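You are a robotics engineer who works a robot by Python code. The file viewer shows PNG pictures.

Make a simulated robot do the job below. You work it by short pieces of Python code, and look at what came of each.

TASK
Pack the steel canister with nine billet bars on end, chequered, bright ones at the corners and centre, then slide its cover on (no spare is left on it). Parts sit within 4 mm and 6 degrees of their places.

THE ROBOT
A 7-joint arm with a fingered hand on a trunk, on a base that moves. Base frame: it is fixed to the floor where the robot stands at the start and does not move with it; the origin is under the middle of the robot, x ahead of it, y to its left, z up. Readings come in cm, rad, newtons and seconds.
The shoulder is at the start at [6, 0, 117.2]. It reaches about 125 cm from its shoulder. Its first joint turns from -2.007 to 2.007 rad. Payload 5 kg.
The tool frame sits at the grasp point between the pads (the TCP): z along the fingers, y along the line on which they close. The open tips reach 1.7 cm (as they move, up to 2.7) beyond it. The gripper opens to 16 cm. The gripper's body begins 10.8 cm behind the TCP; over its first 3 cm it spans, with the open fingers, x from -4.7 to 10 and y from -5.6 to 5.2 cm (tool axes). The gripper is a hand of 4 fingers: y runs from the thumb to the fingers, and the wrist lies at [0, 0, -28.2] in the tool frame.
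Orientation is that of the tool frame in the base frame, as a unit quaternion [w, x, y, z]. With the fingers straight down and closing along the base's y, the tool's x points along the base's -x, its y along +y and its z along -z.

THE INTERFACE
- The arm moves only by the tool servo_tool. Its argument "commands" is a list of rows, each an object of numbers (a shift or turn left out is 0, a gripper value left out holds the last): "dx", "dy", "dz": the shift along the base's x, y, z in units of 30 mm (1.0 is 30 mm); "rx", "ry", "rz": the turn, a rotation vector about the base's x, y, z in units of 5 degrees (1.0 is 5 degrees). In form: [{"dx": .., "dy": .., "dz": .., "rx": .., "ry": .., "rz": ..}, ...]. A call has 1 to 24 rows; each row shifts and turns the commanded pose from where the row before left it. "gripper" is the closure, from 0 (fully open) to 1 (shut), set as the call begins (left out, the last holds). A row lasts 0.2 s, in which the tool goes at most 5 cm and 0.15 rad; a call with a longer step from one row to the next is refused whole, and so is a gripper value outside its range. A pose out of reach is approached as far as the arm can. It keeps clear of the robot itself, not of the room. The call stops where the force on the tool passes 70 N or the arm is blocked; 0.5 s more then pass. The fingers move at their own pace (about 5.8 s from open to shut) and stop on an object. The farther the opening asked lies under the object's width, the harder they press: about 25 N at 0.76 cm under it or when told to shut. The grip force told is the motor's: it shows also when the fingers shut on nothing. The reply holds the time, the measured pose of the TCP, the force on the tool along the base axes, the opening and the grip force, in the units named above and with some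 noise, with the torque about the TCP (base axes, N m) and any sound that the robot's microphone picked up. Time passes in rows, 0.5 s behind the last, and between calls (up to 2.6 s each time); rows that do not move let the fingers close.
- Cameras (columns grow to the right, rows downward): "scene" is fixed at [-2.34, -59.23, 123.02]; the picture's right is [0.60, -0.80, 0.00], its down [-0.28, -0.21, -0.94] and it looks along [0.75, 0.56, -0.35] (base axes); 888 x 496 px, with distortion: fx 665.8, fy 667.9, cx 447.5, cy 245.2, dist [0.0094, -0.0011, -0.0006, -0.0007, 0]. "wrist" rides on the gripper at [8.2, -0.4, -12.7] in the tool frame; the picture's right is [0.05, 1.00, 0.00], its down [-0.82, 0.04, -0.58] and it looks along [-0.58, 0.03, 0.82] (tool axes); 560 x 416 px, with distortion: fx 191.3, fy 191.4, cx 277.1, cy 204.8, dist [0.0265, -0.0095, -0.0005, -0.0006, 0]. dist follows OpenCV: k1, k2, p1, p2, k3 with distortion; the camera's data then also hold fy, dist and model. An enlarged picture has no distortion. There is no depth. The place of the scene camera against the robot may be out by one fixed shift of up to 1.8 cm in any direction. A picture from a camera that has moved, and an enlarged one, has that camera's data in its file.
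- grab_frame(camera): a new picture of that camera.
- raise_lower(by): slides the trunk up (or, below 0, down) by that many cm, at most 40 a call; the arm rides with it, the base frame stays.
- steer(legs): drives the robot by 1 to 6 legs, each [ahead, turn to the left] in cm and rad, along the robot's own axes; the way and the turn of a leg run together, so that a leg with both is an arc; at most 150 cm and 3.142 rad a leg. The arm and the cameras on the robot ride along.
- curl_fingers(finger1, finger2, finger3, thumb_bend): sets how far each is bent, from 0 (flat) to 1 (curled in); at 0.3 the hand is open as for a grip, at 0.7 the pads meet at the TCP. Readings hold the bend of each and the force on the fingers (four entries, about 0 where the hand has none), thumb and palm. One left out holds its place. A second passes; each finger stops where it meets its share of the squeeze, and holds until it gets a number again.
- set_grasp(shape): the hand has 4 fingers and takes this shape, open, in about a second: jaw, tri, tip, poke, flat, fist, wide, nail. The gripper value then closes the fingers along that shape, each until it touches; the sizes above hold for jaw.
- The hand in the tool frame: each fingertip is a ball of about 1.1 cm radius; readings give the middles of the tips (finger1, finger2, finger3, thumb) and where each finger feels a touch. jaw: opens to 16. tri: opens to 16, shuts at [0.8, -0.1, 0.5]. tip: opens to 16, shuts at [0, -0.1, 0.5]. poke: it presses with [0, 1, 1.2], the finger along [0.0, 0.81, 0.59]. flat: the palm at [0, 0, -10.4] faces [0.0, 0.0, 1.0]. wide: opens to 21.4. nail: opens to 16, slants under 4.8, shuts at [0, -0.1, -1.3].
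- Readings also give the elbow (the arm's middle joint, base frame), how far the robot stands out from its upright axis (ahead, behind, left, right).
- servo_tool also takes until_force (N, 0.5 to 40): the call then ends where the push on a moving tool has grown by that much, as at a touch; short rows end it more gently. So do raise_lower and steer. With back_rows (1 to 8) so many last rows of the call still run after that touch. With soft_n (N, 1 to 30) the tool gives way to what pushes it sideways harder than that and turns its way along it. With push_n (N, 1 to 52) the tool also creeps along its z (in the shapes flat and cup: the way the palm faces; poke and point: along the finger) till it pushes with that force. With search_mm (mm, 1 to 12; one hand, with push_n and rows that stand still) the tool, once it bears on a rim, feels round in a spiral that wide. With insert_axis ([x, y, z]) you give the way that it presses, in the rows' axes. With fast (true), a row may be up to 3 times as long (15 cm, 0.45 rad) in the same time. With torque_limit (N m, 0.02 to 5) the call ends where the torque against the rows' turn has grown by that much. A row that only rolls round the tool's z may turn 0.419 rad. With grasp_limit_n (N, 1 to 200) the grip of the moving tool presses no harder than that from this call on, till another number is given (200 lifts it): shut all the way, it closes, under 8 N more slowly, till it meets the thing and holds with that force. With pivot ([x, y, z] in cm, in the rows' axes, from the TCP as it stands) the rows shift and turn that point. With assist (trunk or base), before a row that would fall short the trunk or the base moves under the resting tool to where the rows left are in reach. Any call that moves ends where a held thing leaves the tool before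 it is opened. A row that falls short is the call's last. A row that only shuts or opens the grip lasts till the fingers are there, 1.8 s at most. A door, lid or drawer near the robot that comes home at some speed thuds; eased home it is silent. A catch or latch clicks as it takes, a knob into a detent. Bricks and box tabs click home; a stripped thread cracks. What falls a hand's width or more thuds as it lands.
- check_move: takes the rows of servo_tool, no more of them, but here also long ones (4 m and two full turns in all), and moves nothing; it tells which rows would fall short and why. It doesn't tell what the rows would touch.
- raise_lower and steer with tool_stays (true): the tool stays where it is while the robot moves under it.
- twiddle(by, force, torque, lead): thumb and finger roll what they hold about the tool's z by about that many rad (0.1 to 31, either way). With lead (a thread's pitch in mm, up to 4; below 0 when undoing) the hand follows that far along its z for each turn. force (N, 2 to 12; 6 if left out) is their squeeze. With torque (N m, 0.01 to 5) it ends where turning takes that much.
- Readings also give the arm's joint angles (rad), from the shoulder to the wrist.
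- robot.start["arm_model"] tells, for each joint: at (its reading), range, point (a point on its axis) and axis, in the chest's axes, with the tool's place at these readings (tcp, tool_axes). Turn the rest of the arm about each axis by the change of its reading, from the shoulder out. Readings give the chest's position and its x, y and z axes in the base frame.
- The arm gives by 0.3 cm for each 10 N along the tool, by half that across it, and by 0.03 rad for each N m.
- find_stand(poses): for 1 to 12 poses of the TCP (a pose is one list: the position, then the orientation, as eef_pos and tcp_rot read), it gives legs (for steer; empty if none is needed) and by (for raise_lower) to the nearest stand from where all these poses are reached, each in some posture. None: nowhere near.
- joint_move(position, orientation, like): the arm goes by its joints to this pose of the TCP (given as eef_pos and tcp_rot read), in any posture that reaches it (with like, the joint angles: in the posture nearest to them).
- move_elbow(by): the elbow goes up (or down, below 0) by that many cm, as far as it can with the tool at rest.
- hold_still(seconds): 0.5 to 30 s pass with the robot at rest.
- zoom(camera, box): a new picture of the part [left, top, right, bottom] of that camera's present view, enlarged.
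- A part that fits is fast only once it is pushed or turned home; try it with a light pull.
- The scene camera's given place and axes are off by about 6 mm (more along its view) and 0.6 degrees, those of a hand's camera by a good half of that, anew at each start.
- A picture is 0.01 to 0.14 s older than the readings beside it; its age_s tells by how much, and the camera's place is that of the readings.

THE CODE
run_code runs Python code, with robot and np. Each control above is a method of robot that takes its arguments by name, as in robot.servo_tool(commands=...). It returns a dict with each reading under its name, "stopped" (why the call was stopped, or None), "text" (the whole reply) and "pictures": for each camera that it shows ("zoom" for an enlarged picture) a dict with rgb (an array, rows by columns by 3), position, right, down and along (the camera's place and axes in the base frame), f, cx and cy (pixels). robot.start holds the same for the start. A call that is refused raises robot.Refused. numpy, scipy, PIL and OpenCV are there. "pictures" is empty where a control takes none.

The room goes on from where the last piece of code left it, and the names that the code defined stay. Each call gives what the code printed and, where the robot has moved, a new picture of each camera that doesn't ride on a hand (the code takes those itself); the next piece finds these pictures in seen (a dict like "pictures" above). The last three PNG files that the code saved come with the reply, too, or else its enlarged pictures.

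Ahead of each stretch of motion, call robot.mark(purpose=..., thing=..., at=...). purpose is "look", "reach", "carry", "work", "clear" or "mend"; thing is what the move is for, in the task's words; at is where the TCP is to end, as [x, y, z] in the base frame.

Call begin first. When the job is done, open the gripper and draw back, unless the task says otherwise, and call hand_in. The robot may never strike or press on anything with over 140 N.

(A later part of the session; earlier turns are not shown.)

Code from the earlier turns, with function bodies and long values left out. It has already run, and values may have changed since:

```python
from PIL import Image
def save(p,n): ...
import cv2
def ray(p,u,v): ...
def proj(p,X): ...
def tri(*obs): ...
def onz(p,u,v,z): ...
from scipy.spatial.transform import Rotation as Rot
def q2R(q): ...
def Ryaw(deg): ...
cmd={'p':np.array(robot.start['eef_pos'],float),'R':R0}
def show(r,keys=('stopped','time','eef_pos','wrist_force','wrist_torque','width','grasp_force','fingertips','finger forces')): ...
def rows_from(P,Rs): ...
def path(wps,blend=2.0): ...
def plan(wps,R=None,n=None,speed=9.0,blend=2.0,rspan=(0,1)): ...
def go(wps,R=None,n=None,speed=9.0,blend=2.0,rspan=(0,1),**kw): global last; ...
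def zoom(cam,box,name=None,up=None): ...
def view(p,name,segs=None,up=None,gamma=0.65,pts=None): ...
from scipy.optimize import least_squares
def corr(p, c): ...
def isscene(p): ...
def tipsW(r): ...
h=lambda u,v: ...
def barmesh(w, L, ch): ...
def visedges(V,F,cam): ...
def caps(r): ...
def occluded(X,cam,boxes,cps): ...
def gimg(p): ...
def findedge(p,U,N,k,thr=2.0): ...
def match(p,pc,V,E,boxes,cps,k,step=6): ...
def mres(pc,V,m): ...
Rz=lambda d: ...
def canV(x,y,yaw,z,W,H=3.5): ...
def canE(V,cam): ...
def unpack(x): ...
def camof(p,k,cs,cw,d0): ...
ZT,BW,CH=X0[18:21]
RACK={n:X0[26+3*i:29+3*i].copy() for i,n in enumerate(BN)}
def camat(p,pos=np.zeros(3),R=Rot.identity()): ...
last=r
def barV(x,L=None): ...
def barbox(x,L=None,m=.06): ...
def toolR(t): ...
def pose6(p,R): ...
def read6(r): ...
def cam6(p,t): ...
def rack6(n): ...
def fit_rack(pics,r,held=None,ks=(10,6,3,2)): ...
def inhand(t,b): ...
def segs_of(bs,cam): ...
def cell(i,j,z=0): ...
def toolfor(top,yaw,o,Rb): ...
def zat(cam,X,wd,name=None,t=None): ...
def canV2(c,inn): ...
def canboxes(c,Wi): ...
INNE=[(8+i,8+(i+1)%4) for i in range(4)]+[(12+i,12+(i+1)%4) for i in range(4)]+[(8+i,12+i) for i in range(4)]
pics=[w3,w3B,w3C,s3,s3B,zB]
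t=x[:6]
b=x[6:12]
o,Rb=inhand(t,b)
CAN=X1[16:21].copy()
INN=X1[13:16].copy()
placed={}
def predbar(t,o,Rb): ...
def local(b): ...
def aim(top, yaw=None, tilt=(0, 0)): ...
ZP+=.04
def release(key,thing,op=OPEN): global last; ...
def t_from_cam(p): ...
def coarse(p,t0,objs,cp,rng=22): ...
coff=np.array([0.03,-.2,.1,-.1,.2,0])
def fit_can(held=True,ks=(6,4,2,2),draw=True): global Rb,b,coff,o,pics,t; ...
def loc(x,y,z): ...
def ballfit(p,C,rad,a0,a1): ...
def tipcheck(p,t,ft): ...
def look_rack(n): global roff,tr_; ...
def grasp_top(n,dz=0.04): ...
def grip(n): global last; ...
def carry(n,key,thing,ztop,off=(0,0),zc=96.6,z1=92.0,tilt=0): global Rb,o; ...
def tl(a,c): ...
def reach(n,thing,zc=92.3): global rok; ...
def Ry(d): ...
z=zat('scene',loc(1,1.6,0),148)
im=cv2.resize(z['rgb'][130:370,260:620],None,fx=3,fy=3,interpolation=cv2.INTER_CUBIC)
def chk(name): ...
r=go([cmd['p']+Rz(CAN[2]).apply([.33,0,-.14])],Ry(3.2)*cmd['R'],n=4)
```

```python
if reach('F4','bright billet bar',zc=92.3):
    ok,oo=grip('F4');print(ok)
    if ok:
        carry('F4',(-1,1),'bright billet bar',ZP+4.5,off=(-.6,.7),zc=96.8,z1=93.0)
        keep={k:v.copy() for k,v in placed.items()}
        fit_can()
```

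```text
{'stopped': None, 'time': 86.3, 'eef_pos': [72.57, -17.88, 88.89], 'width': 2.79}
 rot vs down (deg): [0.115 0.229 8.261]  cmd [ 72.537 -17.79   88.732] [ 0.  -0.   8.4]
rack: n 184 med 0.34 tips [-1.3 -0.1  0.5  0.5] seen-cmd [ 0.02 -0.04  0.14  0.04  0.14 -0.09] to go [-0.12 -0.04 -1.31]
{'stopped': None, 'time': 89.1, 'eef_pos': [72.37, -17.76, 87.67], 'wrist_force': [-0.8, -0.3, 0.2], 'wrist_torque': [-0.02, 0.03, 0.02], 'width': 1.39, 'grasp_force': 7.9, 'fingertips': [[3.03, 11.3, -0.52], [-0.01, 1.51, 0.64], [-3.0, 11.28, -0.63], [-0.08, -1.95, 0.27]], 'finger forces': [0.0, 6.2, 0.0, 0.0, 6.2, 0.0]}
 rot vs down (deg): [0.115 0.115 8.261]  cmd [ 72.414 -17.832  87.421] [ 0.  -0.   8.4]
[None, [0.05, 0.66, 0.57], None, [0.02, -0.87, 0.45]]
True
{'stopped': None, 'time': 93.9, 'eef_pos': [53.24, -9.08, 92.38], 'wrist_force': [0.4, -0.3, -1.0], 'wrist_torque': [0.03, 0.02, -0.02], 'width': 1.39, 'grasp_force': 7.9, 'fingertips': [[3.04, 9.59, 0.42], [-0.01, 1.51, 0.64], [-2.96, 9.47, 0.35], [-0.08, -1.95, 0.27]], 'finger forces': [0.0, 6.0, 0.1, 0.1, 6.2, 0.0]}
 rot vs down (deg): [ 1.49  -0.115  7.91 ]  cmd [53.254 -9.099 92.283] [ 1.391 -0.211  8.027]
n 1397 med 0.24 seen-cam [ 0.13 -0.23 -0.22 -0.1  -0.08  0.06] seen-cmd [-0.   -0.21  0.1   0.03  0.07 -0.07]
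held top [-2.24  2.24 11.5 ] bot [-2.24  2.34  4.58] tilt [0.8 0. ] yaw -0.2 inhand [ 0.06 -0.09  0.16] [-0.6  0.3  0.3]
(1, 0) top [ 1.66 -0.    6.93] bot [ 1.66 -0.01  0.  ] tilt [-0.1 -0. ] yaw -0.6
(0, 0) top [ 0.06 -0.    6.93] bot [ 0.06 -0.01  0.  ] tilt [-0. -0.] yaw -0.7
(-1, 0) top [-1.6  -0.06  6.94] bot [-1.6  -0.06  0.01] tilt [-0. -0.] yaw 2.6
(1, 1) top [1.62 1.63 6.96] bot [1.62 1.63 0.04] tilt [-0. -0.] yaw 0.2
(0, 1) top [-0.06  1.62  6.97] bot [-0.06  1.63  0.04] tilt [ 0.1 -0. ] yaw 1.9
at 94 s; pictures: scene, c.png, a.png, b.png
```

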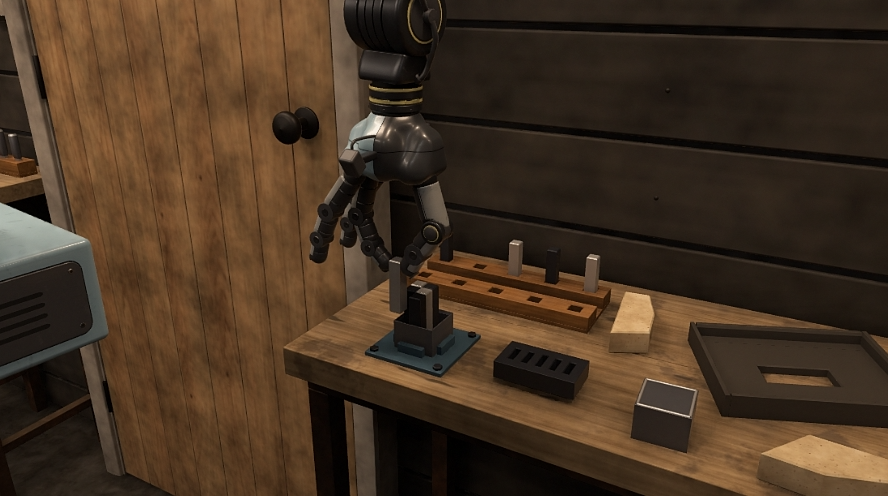

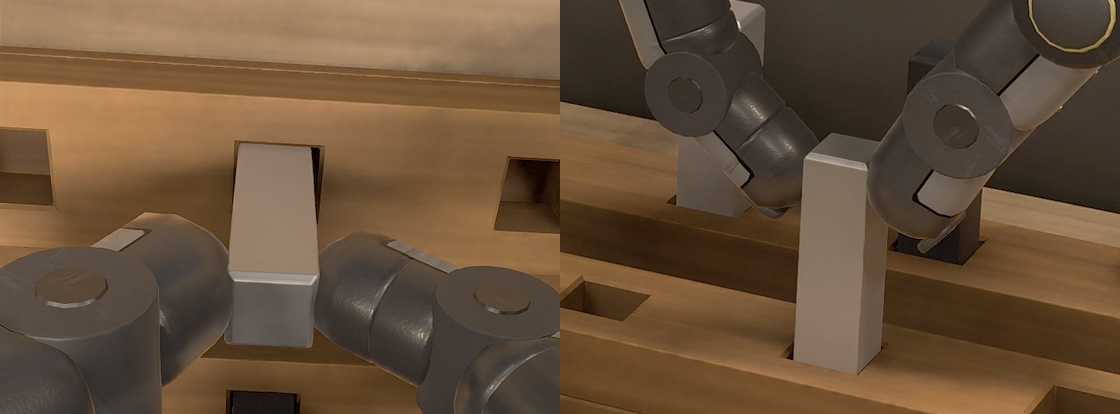

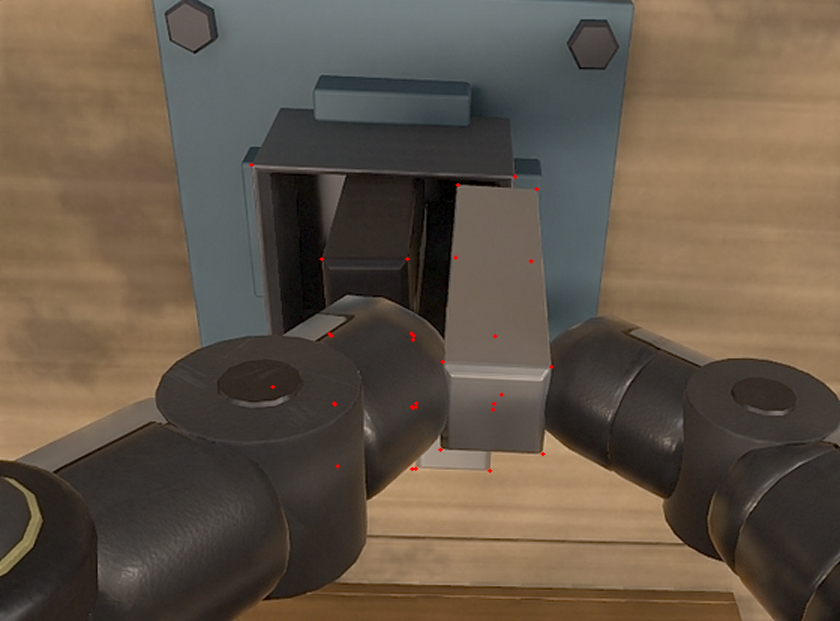

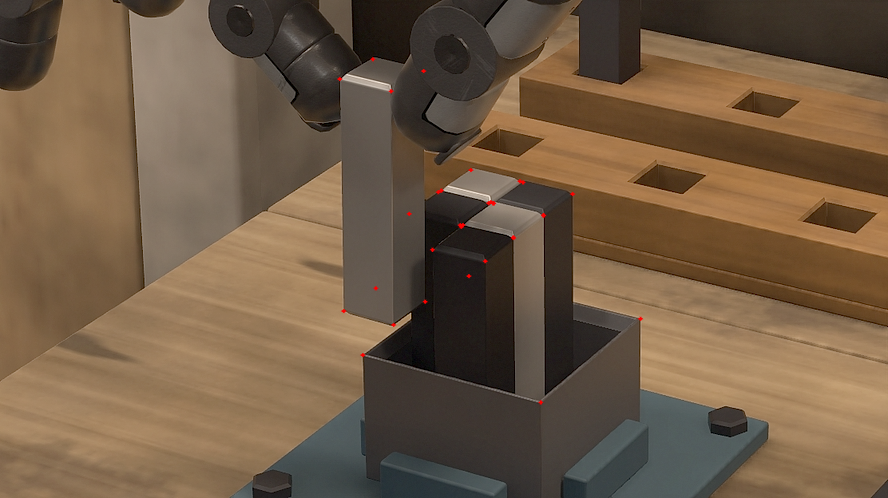

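```python
p,R=aim(loc(-1.65,1.6,2.05+o[2]))
r=go([p+[0,0,1.8],p],R,n=8,blend=.3,rspan=(0,.3),until_force=4);show(r)
fit_can()
```

```text
{'stopped': None, 'time': 95.9, 'eef_pos': [53.87, -9.59, 89.98], 'wrist_force': [0.7, -0.3, -1.8], 'wrist_torque': [-0.01, -0.01, -0.01], 'width': 1.39, 'grasp_force': 7.8, 'fingertips': [[3.04, 9.59, 0.42], [-0.01, 1.51, 0.64], [-2.96, 9.47, 0.35], [-0.08, -1.95, 0.27]], 'finger forces': [0.1, 6.2, 0.0, 0.0, 6.2, 0.0]}
 rot vs down (deg): [0.803 0.    8.375]  cmd [53.931 -9.651 89.915] [ 0.553 -0.307  8.2  ]
n 1001 med 0.18 seen-cam [ 0.25 -0.15 -0.14 -0.09 -0.31  0.13] seen-cmd [ 0.02 -0.13  0.08  0.01 -0.07  0.31]
held top [-1.55  1.68  9.11] bot [-1.68  1.64  2.18] tilt [-0.3  1.1] yaw 0.1 inhand [ 0.13 -0.08  0.15] [-0.8  1.5 -0. ]
(1, 0) top [ 1.62 -0.02  6.91] bot [ 1.63 -0.03 -0.02] tilt [-0.1 -0. ] yaw -0.6
(0, 0) top [0.07 0.   6.93] bot [ 0.07 -0.    0.  ] tilt [-0. -0.] yaw -0.7
(-1, 0) top [-1.59 -0.06  6.93] bot [-1.59 -0.05  0.  ] tilt [ 0. -0.] yaw 3.3
(1, 1) top [1.63 1.64 6.93] bot [1.63 1.64 0.  ] tilt [-0. -0.] yaw -0.4
(0, 1) top [-0.06  1.62  6.93] bot [-0.06  1.62  0.  ] tilt [0. 0.] yaw 1.9
at 96 s; pictures: scene, a.png, b.png
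```

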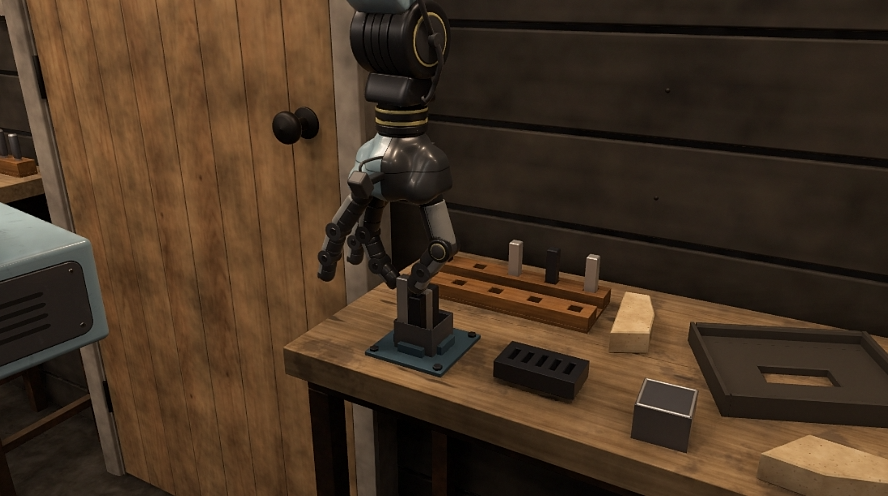

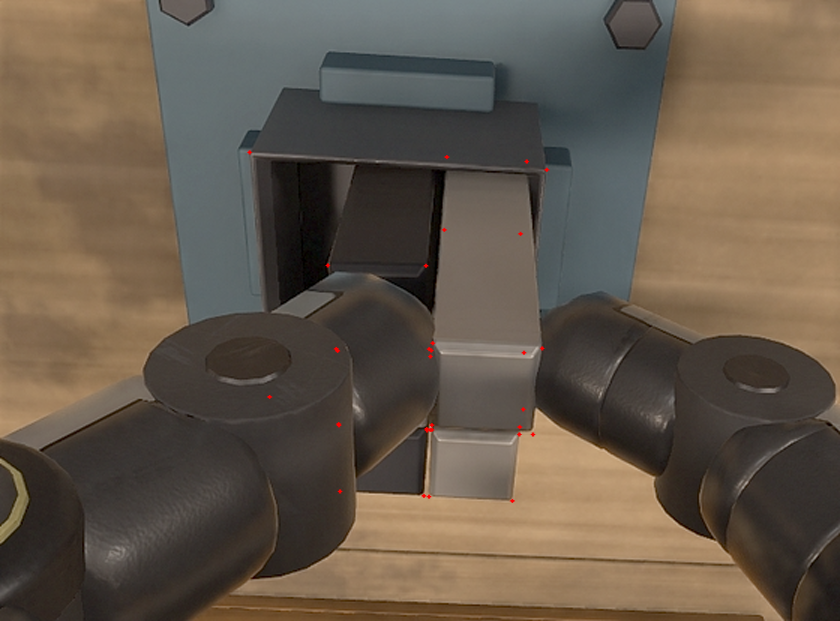

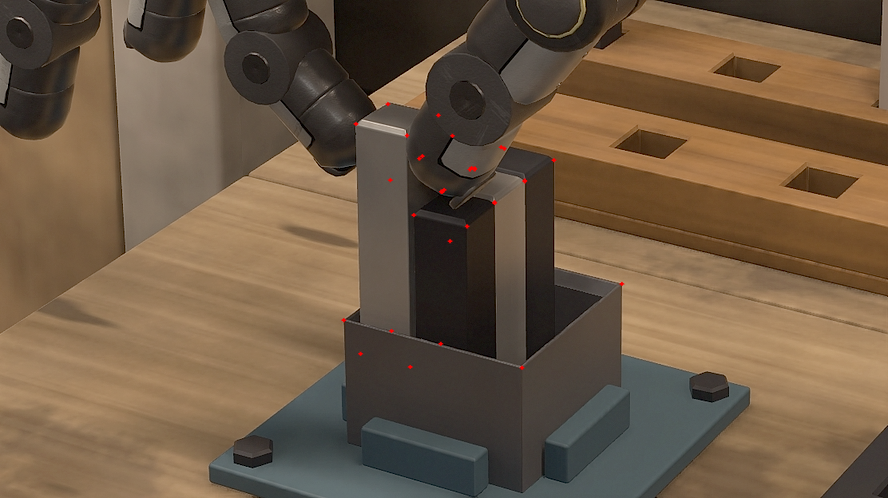

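```python
release((-1,1),'bright billet bar')
placed[(-1,1)]=np.r_[loc(-1.64,1.63,0),0,0,CAN[2]]
fit_can(held=False,ks=(4,3,2,2))
```

```text
{'stopped': None, 'time': 97.5, 'eef_pos': [53.87, -9.51, 90.16], 'wrist_force': [0.1, 0.4, -0.5], 'wrist_torque': [0.0, 0.01, -0.03], 'width': 2.89, 'grasp_force': 0.1, 'fingertips': [[3.0, 12.39, -1.4], [-0.02, 2.48, 0.61], [-2.98, 12.1, -1.19], [0.02, -2.71, 0.42]], 'finger forces': [0.1, 0.0, 0.1, 0.1, 0.0, 0.0]}
 rot vs down (deg): [ 0.803 -0.115  8.261]  cmd [53.931 -9.651 89.915] [ 0.553 -0.307  8.2  ]
n 778 med 0.21 seen-cam [ 0.22 -0.11 -0.18 -0.17 -0.36  0.35] seen-cmd [-0.   -0.11  0.14  0.01 -0.15  0.5 ]
(1, 0) top [1.69 0.01 6.95] bot [1.69 0.01 0.02] tilt [-0. -0.] yaw -0.7
(0, 0) top [0.09 0.01 6.95] bot [0.09 0.01 0.03] tilt [-0.  0.] yaw -0.9
(-1, 0) top [-1.56 -0.04  6.95] bot [-1.56 -0.04  0.02] tilt [-0. -0.] yaw 3.0
(1, 1) top [1.34 1.63 7.38] bot [1.34 1.63 0.45] tilt [-0.  0.] yaw -0.6
(0, 1) top [-0.04  1.68  6.93] bot [-0.04  1.68  0.  ] tilt [-0.  0.] yaw 0.8
(-1, 1) top [-1.63  1.6   6.93] bot [-1.64  1.6   0.01] tilt [-0.1  0.1] yaw 0.7
at 97 s; pictures: scene, a.png, b.png
```

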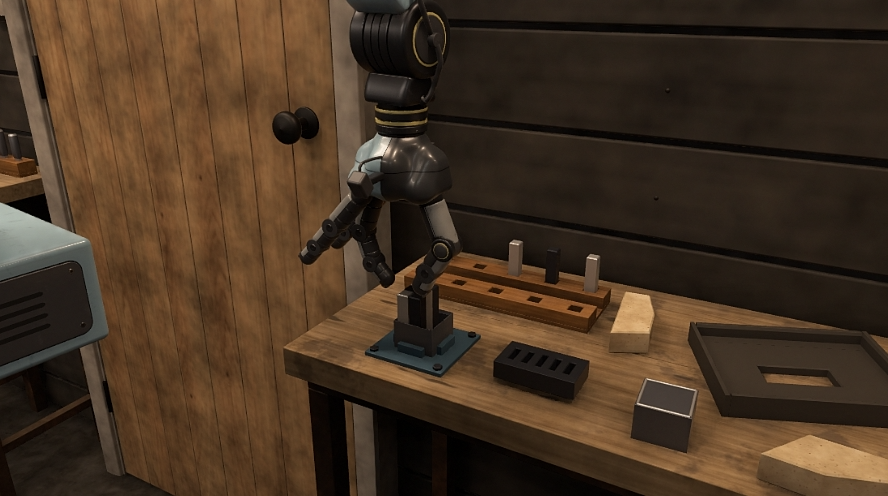

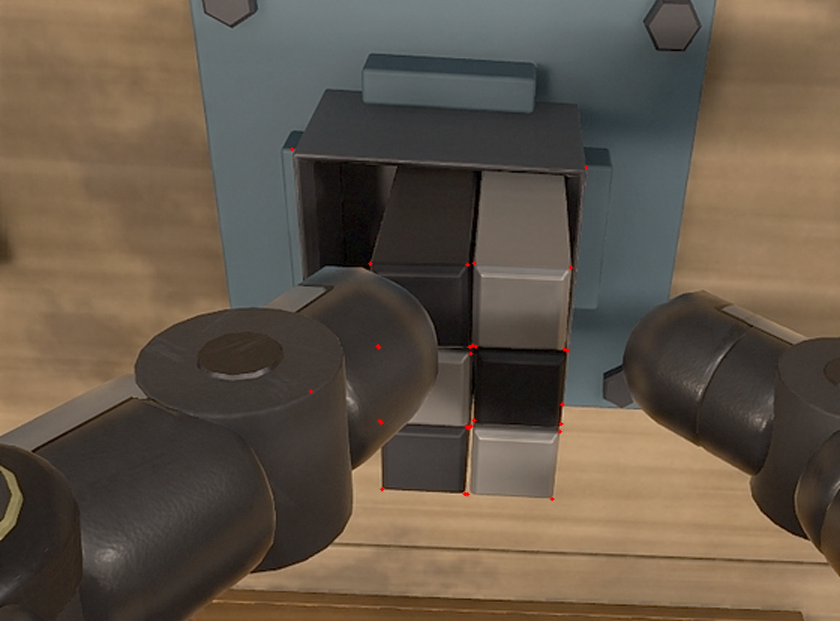

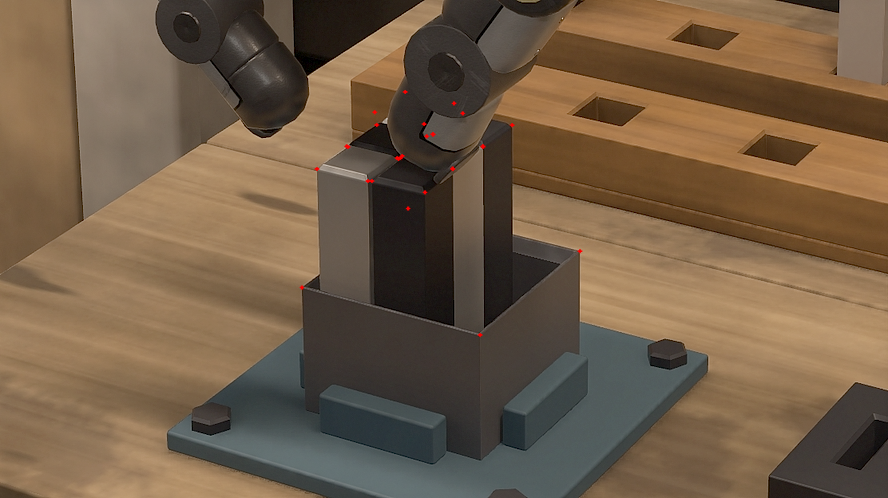

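```python
import inspect
def setp(k,x,y,yaw=0): placed[k]=np.r_[loc(x,y,0),0,0,CAN[2]+yaw]
setp((1,0),1.64,-.02,-.7);setp((0,0),.05,-.01,-.7);setp((-1,0),-1.6,-.06,2.6);setp((1,1),1.64,1.64);setp((0,1),-.04,1.64,.5);setp((-1,1),-1.64,1.6,.7)
_ls=least_squares
def fit_can(held=True,ks=(6,4,2,2),draw=True,free=None):
    global o,Rb,coff,t,b,pics
    r=last;tc=pose6(cmd['p'],cmd['R']);t0=tc+np.array([0,-.18,.07,-.2,.1,.1]);keys=list(placed)
    top=predbar(t0,o,Rb)[:3] if held else cell(0,0,ZP)
    pics=[zat('wrist',(cell(-.5,0,84)+top)/2,160),zat('scene',(cell(0,0,82)+top)/2,190),zat('wrist',cell(0,0,85),105),zat('scene',cell(0,0,85.3),148)]
    if held: pics+=[zoom('wrist',[230,140,323,209]),zat('scene',top-[0,0,3],148)]
    for p in pics: gimg(p)
    Vc=canV2(CAN,INN);cb=canboxes(CAN,INN[0])
    def cps(t):
        q=toolR(t).as_quat();return caps(dict(r,eef_pos=t[:3],tcp_rot=[q[3],q[0],q[1],q[2]]))
    cam=cam6(pics[0],t0)['position'];bx={k:barbox(placed[k]) for k in keys}
    if held: bx['h']=barbox(predbar(t0,o,Rb))
    objs=[(Vc,canE(Vc[:8],cam),list(bx.values())),(Vc,INNE,list(bx.values())+cb)]+[(barV(placed[k])[0],visedges(*barV(placed[k]),cam),[v for kk,v in bx.items() if kk!=k]+cb) for k in keys]
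    t0=coarse(pics[0],t0,objs,cps(t0),rng=12);cp=cps(t0);b0=predbar(t0,o,Rb)
    x=np.r_[t0,b0,np.concatenate([placed[k] for k in keys]+[[]])];xi=x.copy()
    fr=np.r_[np.ones(12,bool),np.concatenate([[1,1,k==free,k==free,k==free,1] for k in keys]).astype(bool)]
    nb=len(keys)+1;act=list(range(0 if held else 1,nb))
    for k in ks:
        M=[];B=x[6:].reshape(-1,6);bx={n:barbox(B[n],m=.02) for n in act}
        for vi,p in enumerate(pics):
            pc=cam6(p,x[:6])
            if not isscene(p):
                for E,ob in ((canE(Vc[:8],pc['position']),[]),)+(((INNE,cb),) if k<=3 else ()):
                    m=match(p,pc,Vc,E,list(bx.values())+ob,cp,min(k,3))
                    if m:M.append((vi,-1,m))
            for n in act:
                V,F=barV(B[n]);m=match(p,pc,V,visedges(V,F,pc['position']),[v for nn,v in bx.items() if nn!=n]+cb,cp,k if (n==0 or keys[n-1]==free) else min(k,3))
                if m:M.append((vi,n,m))
        def res(y):
            x=xi.copy();x[fr]=y
            O=[barV(bb)[0] for bb in x[6:].reshape(-1,6)]+[Vc];pcs=[cam6(p,x[:6]) for p in pics]
            return np.concatenate([mres(pcs[vi],O[n],m) for vi,n,m in M]+[(x[:6]-t0)/.15,(x[6:12]-predbar(x[:6],o,Rb))/[.05,.05,.05,1,1,1],(x[12:]-xi[12:])/np.tile([.1,.1,.02,.1,.1,1],nb-1)])
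        sol=least_squares(res,x[fr],loss='soft_l1',f_scale=.5,max_nfev=10);x=xi.copy();x[fr]=sol.x
    t=x[:6];coff=t-tc;print('n',len(sol.fun),'med %.2f'%np.median(abs(sol.fun)),'seen-cmd',coff.round(2))
    if held:
        b=x[6:12];o,Rb=inhand(t,b);print('held',local(b),'inhand',o.round(2),Rb.as_rotvec(degrees=True).round(1))
    for i,k in enumerate(keys):
        placed[k]=x[12+6*i:18+6*i].copy()
        print(k,local(placed[k]) if k==free else '%s yaw %.1f'%(Rz(-CAN[2]).apply(placed[k][:3]-loc(0,0,0))[:2].round(2),placed[k][5]-CAN[2]),end=' | ')
        placed[k][2:5]=[ZP,0,0]
    print()
    if draw:
        for p,n in zip(pics[:2],'ab'):
            pc=cam6(p,t);V=[barV(bb)[0] for bb in x[6:].reshape(-1,6)[act]]
            view(pc,n+'.png',pts=[v for W in V for v in W[4:8]]+list(Vc[:4])+(list(V[0][8:12]) if held else []),up=1.5 if n=='a' else 1)
def grip(n,N=8):
    global last
    go([cmd['p']+grasp_top(n)-tr_[:3]],n=4)
    last=robot.servo_tool(commands=[{}],gripper=1.0,grasp_limit_n=N);show(last);print(last.get('touch'))
    a=zoom('wrist',[215,130,340,223]);s=zat('scene',rack6(n)[:3]-[0,0,1.5],148)
    im=np.hstack([a['rgb'],s['rgb'][42:456,160:720]]);Image.fromarray((255*(im/255.)**.65).astype(np.uint8)).save('c.png')
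    return 0.9<last['width']<1.55 and last['grasp_force']>6,np.array([0.03,0,.1])
if reach('B3','bright billet bar',zc=92.3):
    ok,oo=grip('B3',10);print(ok)
    if ok:
        carry('B3',(1,-1),'bright billet bar',ZP+4.5,off=(-.2,-.7),zc=93.5,z1=92.5,tilt=-.5)
        fit_can()
```

```text
{'stopped': None, 'time': 101.7, 'eef_pos': [78.71, -10.88, 88.69], 'width': 2.87}
 rot vs down (deg): [0.115 0.    8.375]  cmd [ 78.562 -10.864  88.732] [ 0.  -0.   8.4]
rack: n 213 med 0.32 tips [ 1.3 -1.2 -1.6  0.1] seen-cmd [-0.03 -0.01  0.11  0.02  0.02 -0.06] to go [-0.07 -0.07 -1.28]
{'stopped': None, 'time': 104.4, 'eef_pos': [78.5, -10.75, 87.62], 'wrist_force': [-0.5, 0.2, -0.5], 'wrist_torque': [0.01, -0.01, 0.01], 'width': 1.24, 'grasp_force': 10.0, 'fingertips': [[3.0, 11.31, -0.56], [-0.02, 1.47, 0.56], [-3.03, 11.23, -0.48], [0.02, -1.89, 0.4]], 'finger forces': [0.0, 8.8, 0.0, 0.0, 8.8, 0.0]}
 rot vs down (deg): [0.115 0.    8.375]  cmd [ 78.495 -10.931  87.452] [ 0.  -0.   8.4]
[None, [0.04, 0.66, 0.58], None, [0.01, -0.96, 0.29]]
True
{'stopped': None, 'time': 108.5, 'eef_pos': [57.63, -13.33, 92.44], 'wrist_force': [-0.7, 0.2, -0.8], 'wrist_torque': [-0.01, 0.02, 0.02], 'width': 1.23, 'grasp_force': 9.6, 'fingertips': [[3.02, 9.41, 0.48], [-0.02, 1.47, 0.56], [-2.97, 9.61, 0.37], [0.02, -1.89, 0.4]], 'finger forces': [0.0, 8.5, 0.0, 0.0, 8.5, 0.0]}
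 rot vs down (deg): [ 1.032 -0.344  7.91 ]  cmd [ 57.569 -13.181  92.283] [ 1.356 -0.71   8.032]
n 1735 med 0.26 seen-cmd [ 0.11 -0.19  0.11 -0.45  0.5  -0.05]
held top [ 1.58 -2.44 11.38] bot [ 1.57 -2.42  4.45] tilt [0.1 0. ] yaw -0.4 inhand [ 0.09 -0.1   0.03] [-0.8  0.3  0. ]
(1, 0) [ 1.66 -0.01] yaw -0.8 | (0, 0) [0.07 0.  ] yaw -0.6 | (-1, 0) [-1.58 -0.05] yaw 2.5 | (1, 1) [1.63 1.66] yaw -0.5 | (0, 1) [0.01 1.67] yaw -0.1 | (-1, 1) [-1.62  1.61] yaw 0.8 |
at 109 s; pictures: scene, c.png, a.png, b.png
```

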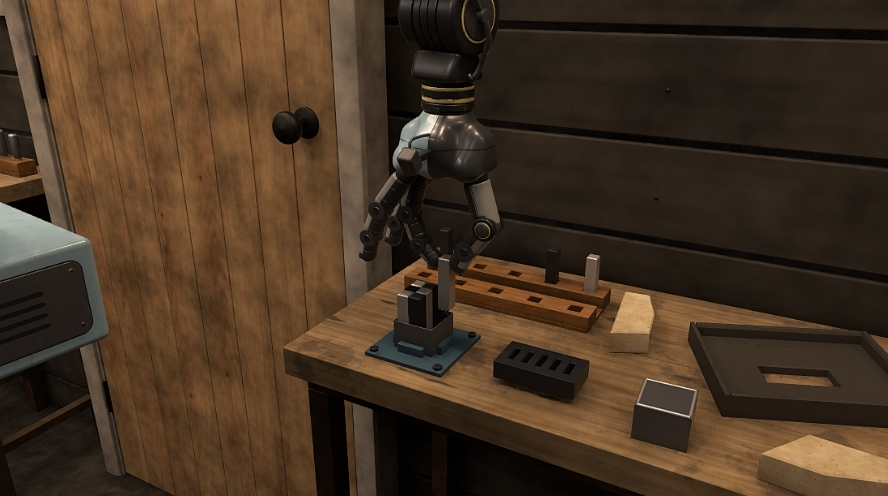

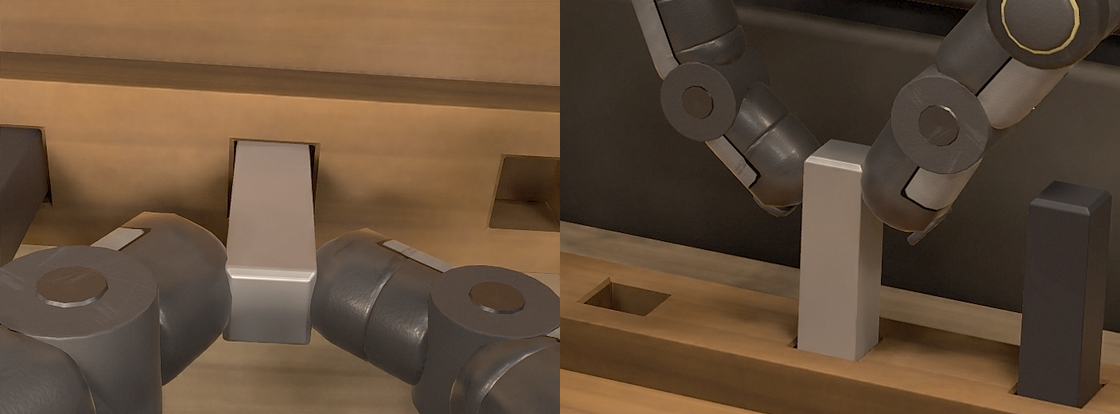

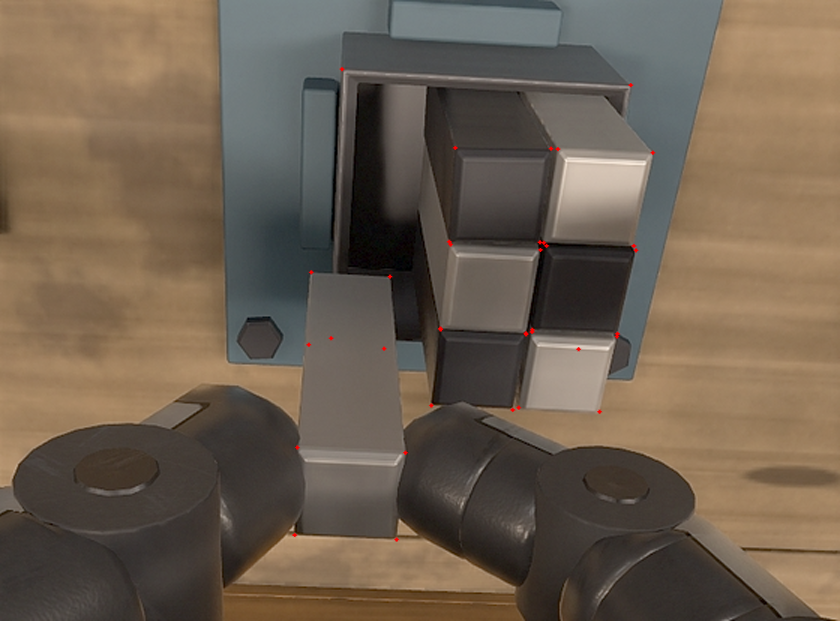

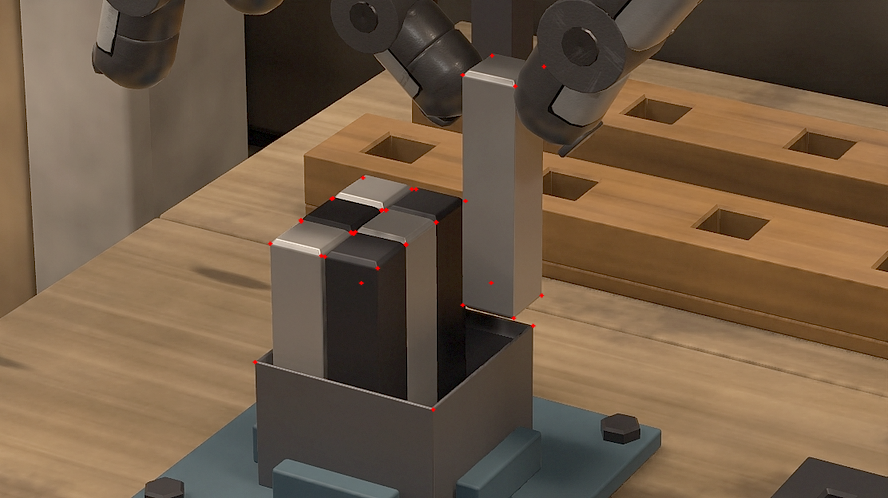

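```python
p,R=aim(loc(1.63,-1.67,2.0+o[2]),tilt=tl(0,-.4))
r=go([p+[0,0,1.9],p],R,n=8,blend=.3,rspan=(0,.3),until_force=4);show(r)
fit_can()
```

```text
{'stopped': None, 'time': 110.7, 'eef_pos': [57.56, -12.32, 89.96], 'wrist_force': [-0.1, -0.9, -0.9], 'wrist_torque': [-0.03, 0.0, 0.01], 'width': 1.2, 'grasp_force': 9.6, 'fingertips': [[3.02, 9.41, 0.48], [-0.02, 1.47, 0.56], [-2.97, 9.61, 0.37], [0.02, -1.89, 0.4]], 'finger forces': [0.0, 8.3, 0.0, 0.0, 8.5, 0.1]}
 rot vs down (deg): [ 1.377 -0.918  8.375]  cmd [ 57.509 -12.413  89.856] [ 1.25  -1.125  8.449]
n 1492 med 0.31 seen-cmd [-0.05 -0.15  0.2  -0.    0.07 -0.11]
held top [ 1.47 -1.61  9.06] bot [ 1.58 -1.59  2.14] tilt [ 0.1 -1. ] yaw -0.1 inhand [ 0.07 -0.11  0.05] [-1.   0.2  0. ]
(1, 0) [1.65 0.08] yaw -0.7 | (0, 0) [0.03 0.  ] yaw -0.5 | (-1, 0) [-1.53 -0.  ] yaw 2.7 | (1, 1) [1.71 1.68] yaw 1.5 | (0, 1) [0.08 1.67] yaw -0.6 | (-1, 1) [-1.67  1.6 ] yaw 1.0 |
at 111 s; pictures: scene, a.png, b.png
```

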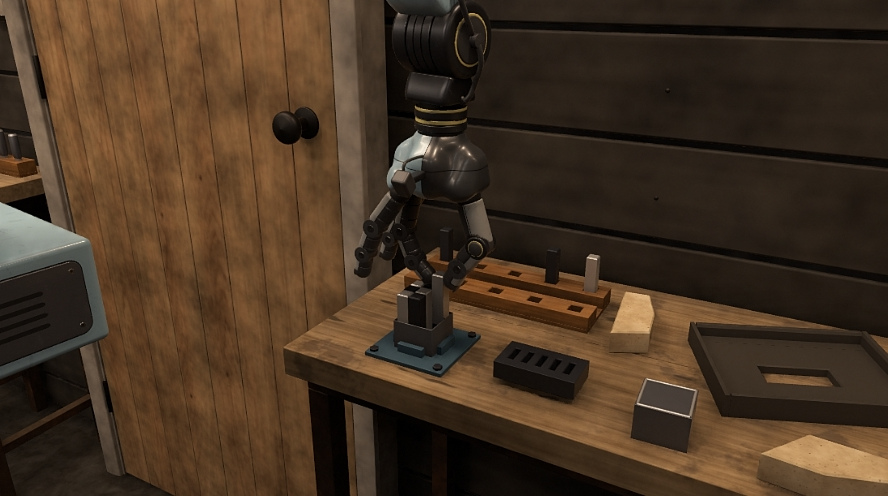

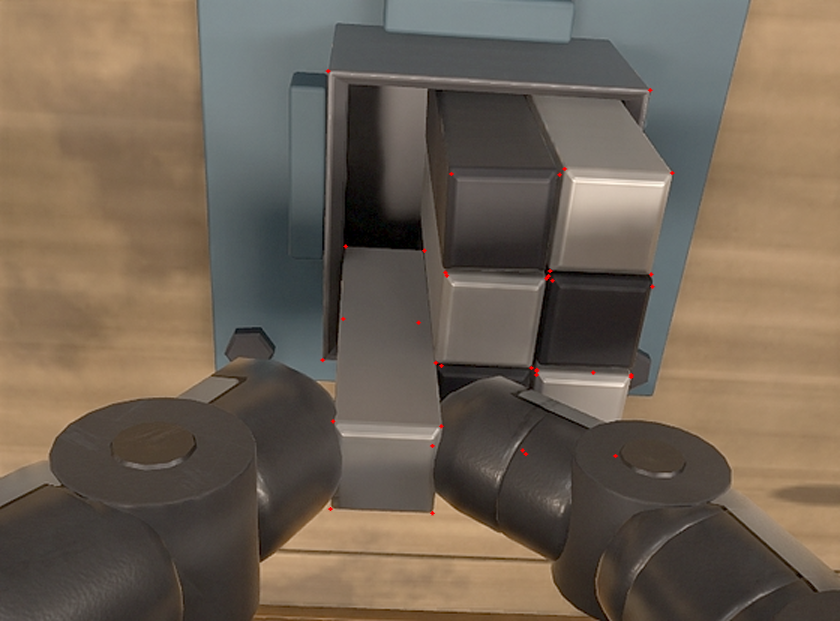

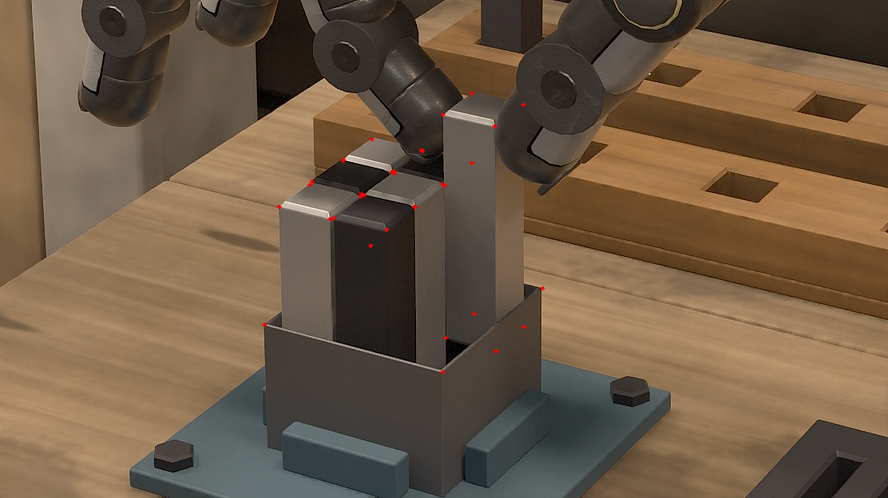

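```python
def reset6():
    setp((1,0),1.65,-.01,-.7);setp((0,0),.05,-.01,-.7);setp((-1,0),-1.59,-.055,2.6);setp((1,1),1.64,1.65);setp((0,1),0,1.66,0);setp((-1,1),-1.63,1.6,.7)
reset6()
r=go([cmd['p']+Rz(CAN[2]).apply([.12,-.02,-.15])],Ry(.3)*cmd['R'],n=2);show(r)
fit_can(draw=False);view(pics[1],'b.png')
```

```text
{'stopped': None, 'time': 111.3, 'eef_pos': [57.57, -12.22, 89.92], 'wrist_force': [-0.1, -0.4, -1.5], 'wrist_torque': [-0.01, 0.02, 0.02], 'width': 1.2, 'grasp_force': 9.6, 'fingertips': [[3.02, 9.41, 0.48], [-0.02, 1.47, 0.56], [-2.97, 9.61, 0.37], [0.02, -1.89, 0.4]], 'finger forces': [0.1, 8.3, 0.1, 0.0, 8.5, 0.0]}
 rot vs down (deg): [ 1.377 -0.918  8.375]  cmd [ 57.631 -12.415  89.706] [ 1.228 -0.825  8.446]
n 1552 med 0.41 seen-cmd [-0.02 -0.07  0.13 -0.05  0.17 -0.28]
held top [ 1.61 -1.56  8.86] bot [ 1.63 -1.57  1.94] tilt [-0.2 -0.2] yaw -0.0 inhand [ 0.06 -0.1   0.06] [-1.3  0.5  0.3]
(1, 0) [1.66 0.09] yaw -1.0 | (0, 0) [0.06 0.01] yaw -0.7 | (-1, 0) [-1.61 -0.04] yaw 1.4 | (1, 1) [1.71 1.7 ] yaw 1.7 | (0, 1) [-0.01  1.69] yaw -0.2 | (-1, 1) [-1.64  1.62] yaw 0.8 |
at 111 s; pictures: scene, b.png
```

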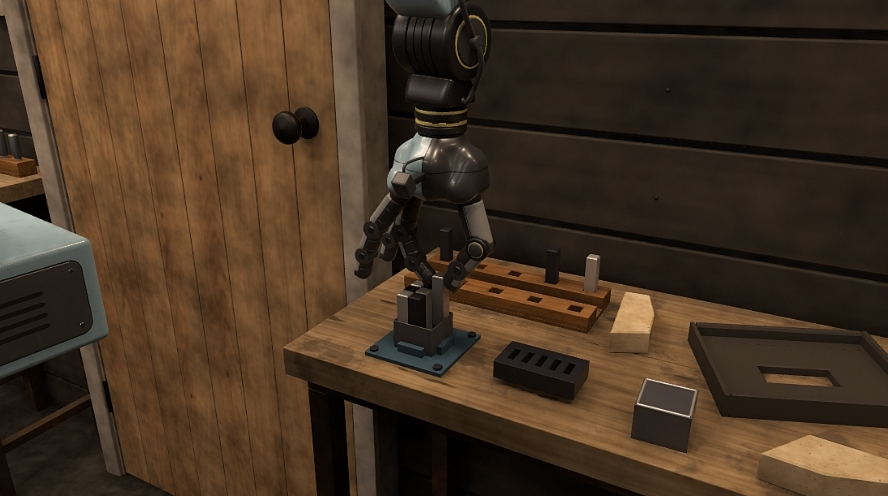

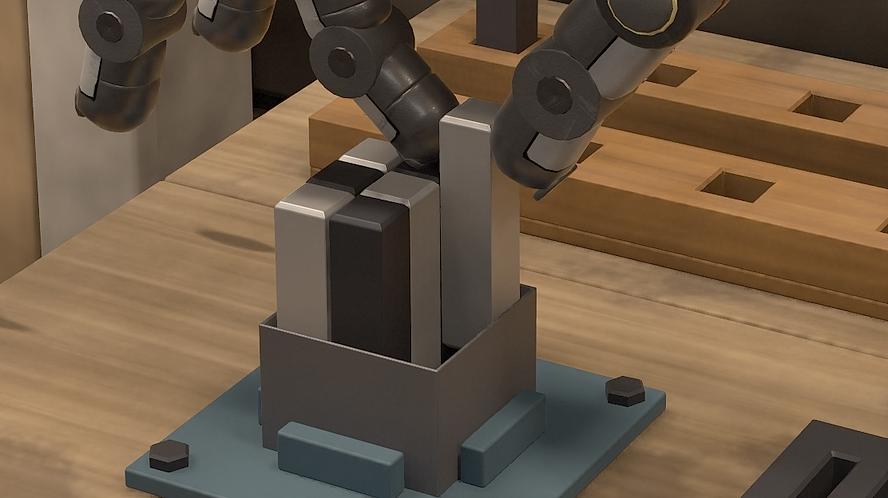

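```python
release((1,-1),'bright billet bar');reset6();setp((1,-1),1.6,-1.62)
fit_can(held=False,ks=(8,4,3,2),free=(1,-1))
```

```text
{'stopped': None, 'time': 112.8, 'eef_pos': [57.71, -12.32, 89.88], 'wrist_force': [-0.3, 0.4, 0.3], 'wrist_torque': [-0.01, 0.0, 0.01], 'width': 2.75, 'grasp_force': 0.1, 'fingertips': [[3.06, 12.11, -1.05], [0.01, 2.48, 0.63], [-3.0, 12.46, -1.45], [0.0, -2.74, 0.36]], 'finger forces': [0.0, 0.0, 0.0, 0.0, 0.1, 0.0]}
 rot vs down (deg): [ 1.377 -0.918  8.375]  cmd [ 57.631 -12.415  89.706] [ 1.228 -0.825  8.446]
n 1100 med 0.36 seen-cmd [-0.01 -0.07  0.17 -0.11  0.16 -0.28]
(1, 0) [1.67 0.05] yaw -1.2 | (0, 0) [0.07 0.02] yaw -0.5 | (-1, 0) [-1.6  -0.04] yaw 1.6 | (1, 1) [1.69 1.7 ] yaw 1.1 | (0, 1) [0.   1.69] yaw -0.1 | (-1, 1) [-1.63  1.63] yaw 0.9 | (1, -1) top [ 1.55 -1.6   6.98] bot [ 1.54 -1.58  0.05] tilt [0.1 0. ] yaw 0.4 |
at 113 s; pictures: scene, a.png, b.png
```

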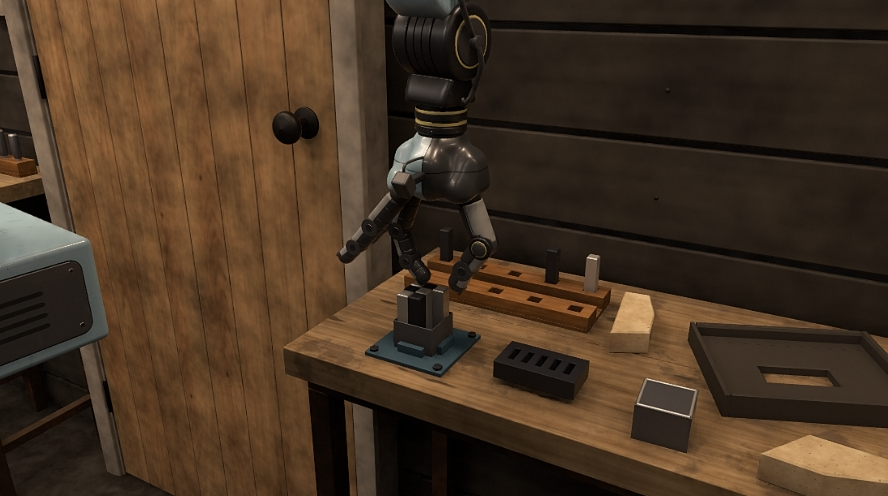

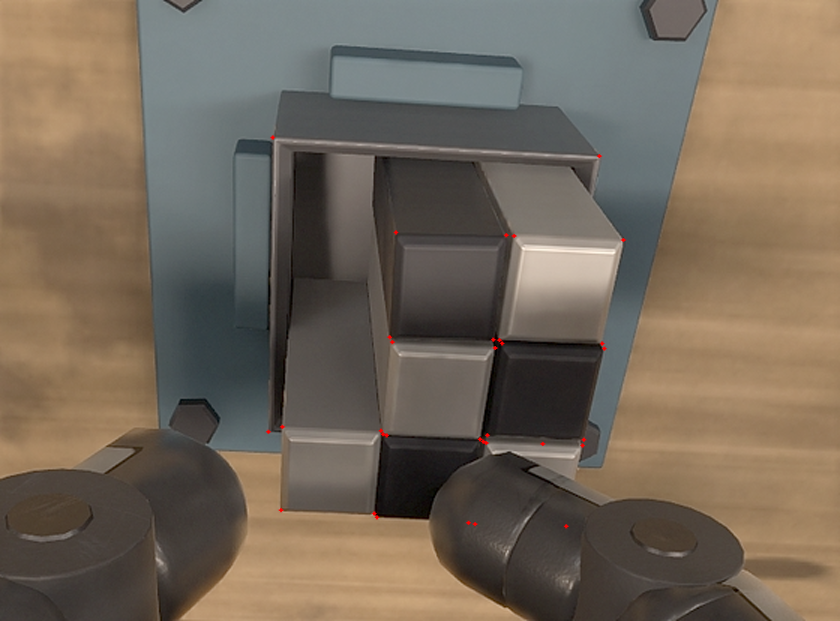

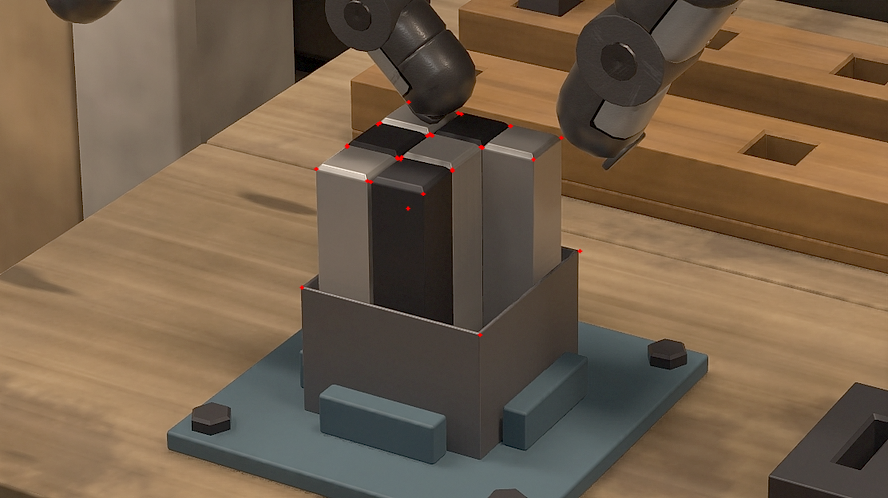

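```python
def grasp_top(n,dz=0.08): return np.r_[RACK[n][:2],ZT-dz]
if reach('B4','dark billet bar',zc=92.3):
    ok,oo=grip('B4',15);print(ok)
    if ok:
        carry('B4',(0,-1),'dark billet bar',ZP+4.5,off=(-.8,-.9),zc=96.6,z1=93,tilt=-1.2)
        fit_can()
```

```text
{'stopped': None, 'time': 116.8, 'eef_pos': [79.62, -16.54, 88.82], 'width': 2.8}
 rot vs down (deg): [0.    0.    8.375]  cmd [ 79.417 -16.777  88.692] [ 0.  -0.   8.4]
rack: n 167 med 0.34 tips [ 0.5 -0.2 -0.3 -0.1] seen-cmd [ 0.02  0.1   0.1  -0.25 -0.   -0.01] to go [-0.12 -0.18 -1.27]
{'stopped': None, 'time': 119.5, 'eef_pos': [79.33, -16.83, 87.49], 'wrist_force': [-0.1, -0.2, -0.8], 'wrist_torque': [0.03, 0.02, -0.03], 'width': 1.19, 'grasp_force': 14.9, 'fingertips': [[2.98, 11.28, -0.45], [0.07, 1.5, 0.55], [-3.0, 10.99, -0.29], [0.05, -1.77, 0.3]], 'finger forces': [0.0, 13.3, 0.0, 0.1, 13.2, 0.0]}
 rot vs down (deg): [0.    0.    8.375]  cmd [ 79.293 -16.956  87.421] [ 0.  -0.   8.4]
[None, [0.02, 0.8, 0.61], None, [-0.01, -0.75, 0.38]]
True
{'stopped': None, 'time': 124.4, 'eef_pos': [55.32, -13.74, 92.39], 'wrist_force': [-0.4, -0.3, -1.5], 'wrist_torque': [0.01, 0.01, 0.01], 'width': 1.19, 'grasp_force': 14.9, 'fingertips': [[3.08, 9.48, 0.38], [0.07, 1.5, 0.55], [-2.91, 10.33, 0.24], [0.05, -1.77, 0.3]], 'finger forces': [0.1, 13.2, 0.0, 0.1, 13.3, 0.1]}
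 rot vs down (deg): [ 1.261 -1.261  7.795]  cmd [ 55.387 -13.706  92.283] [ 1.307 -1.409  8.04 ]
n 1387 med 0.22 seen-cmd [-0.   -0.15  0.07  0.1  -0.05  0.13]
held top [-0.79 -2.52 11.56] bot [-0.61 -2.49  4.64] tilt [ 0.3 -1.5] yaw 0.6 inhand [ 0.07 -0.04  0.24] [-1.   0.1  0.8]
(1, 0) [1.67 0.11] yaw -1.3 | (0, 0) [0.1  0.07] yaw -0.1 | (-1, 0) [-1.55 -0.01] yaw 2.5 | (1, 1) [1.71 1.73] yaw 0.6 | (0, 1) [0.03 1.73] yaw 0.4 | (-1, 1) [-1.61  1.65] yaw 1.2 | (1, -1) [ 1.68 -1.52] yaw -1.0 |
at 124 s; pictures: scene, c.png, a.png, b.png
```

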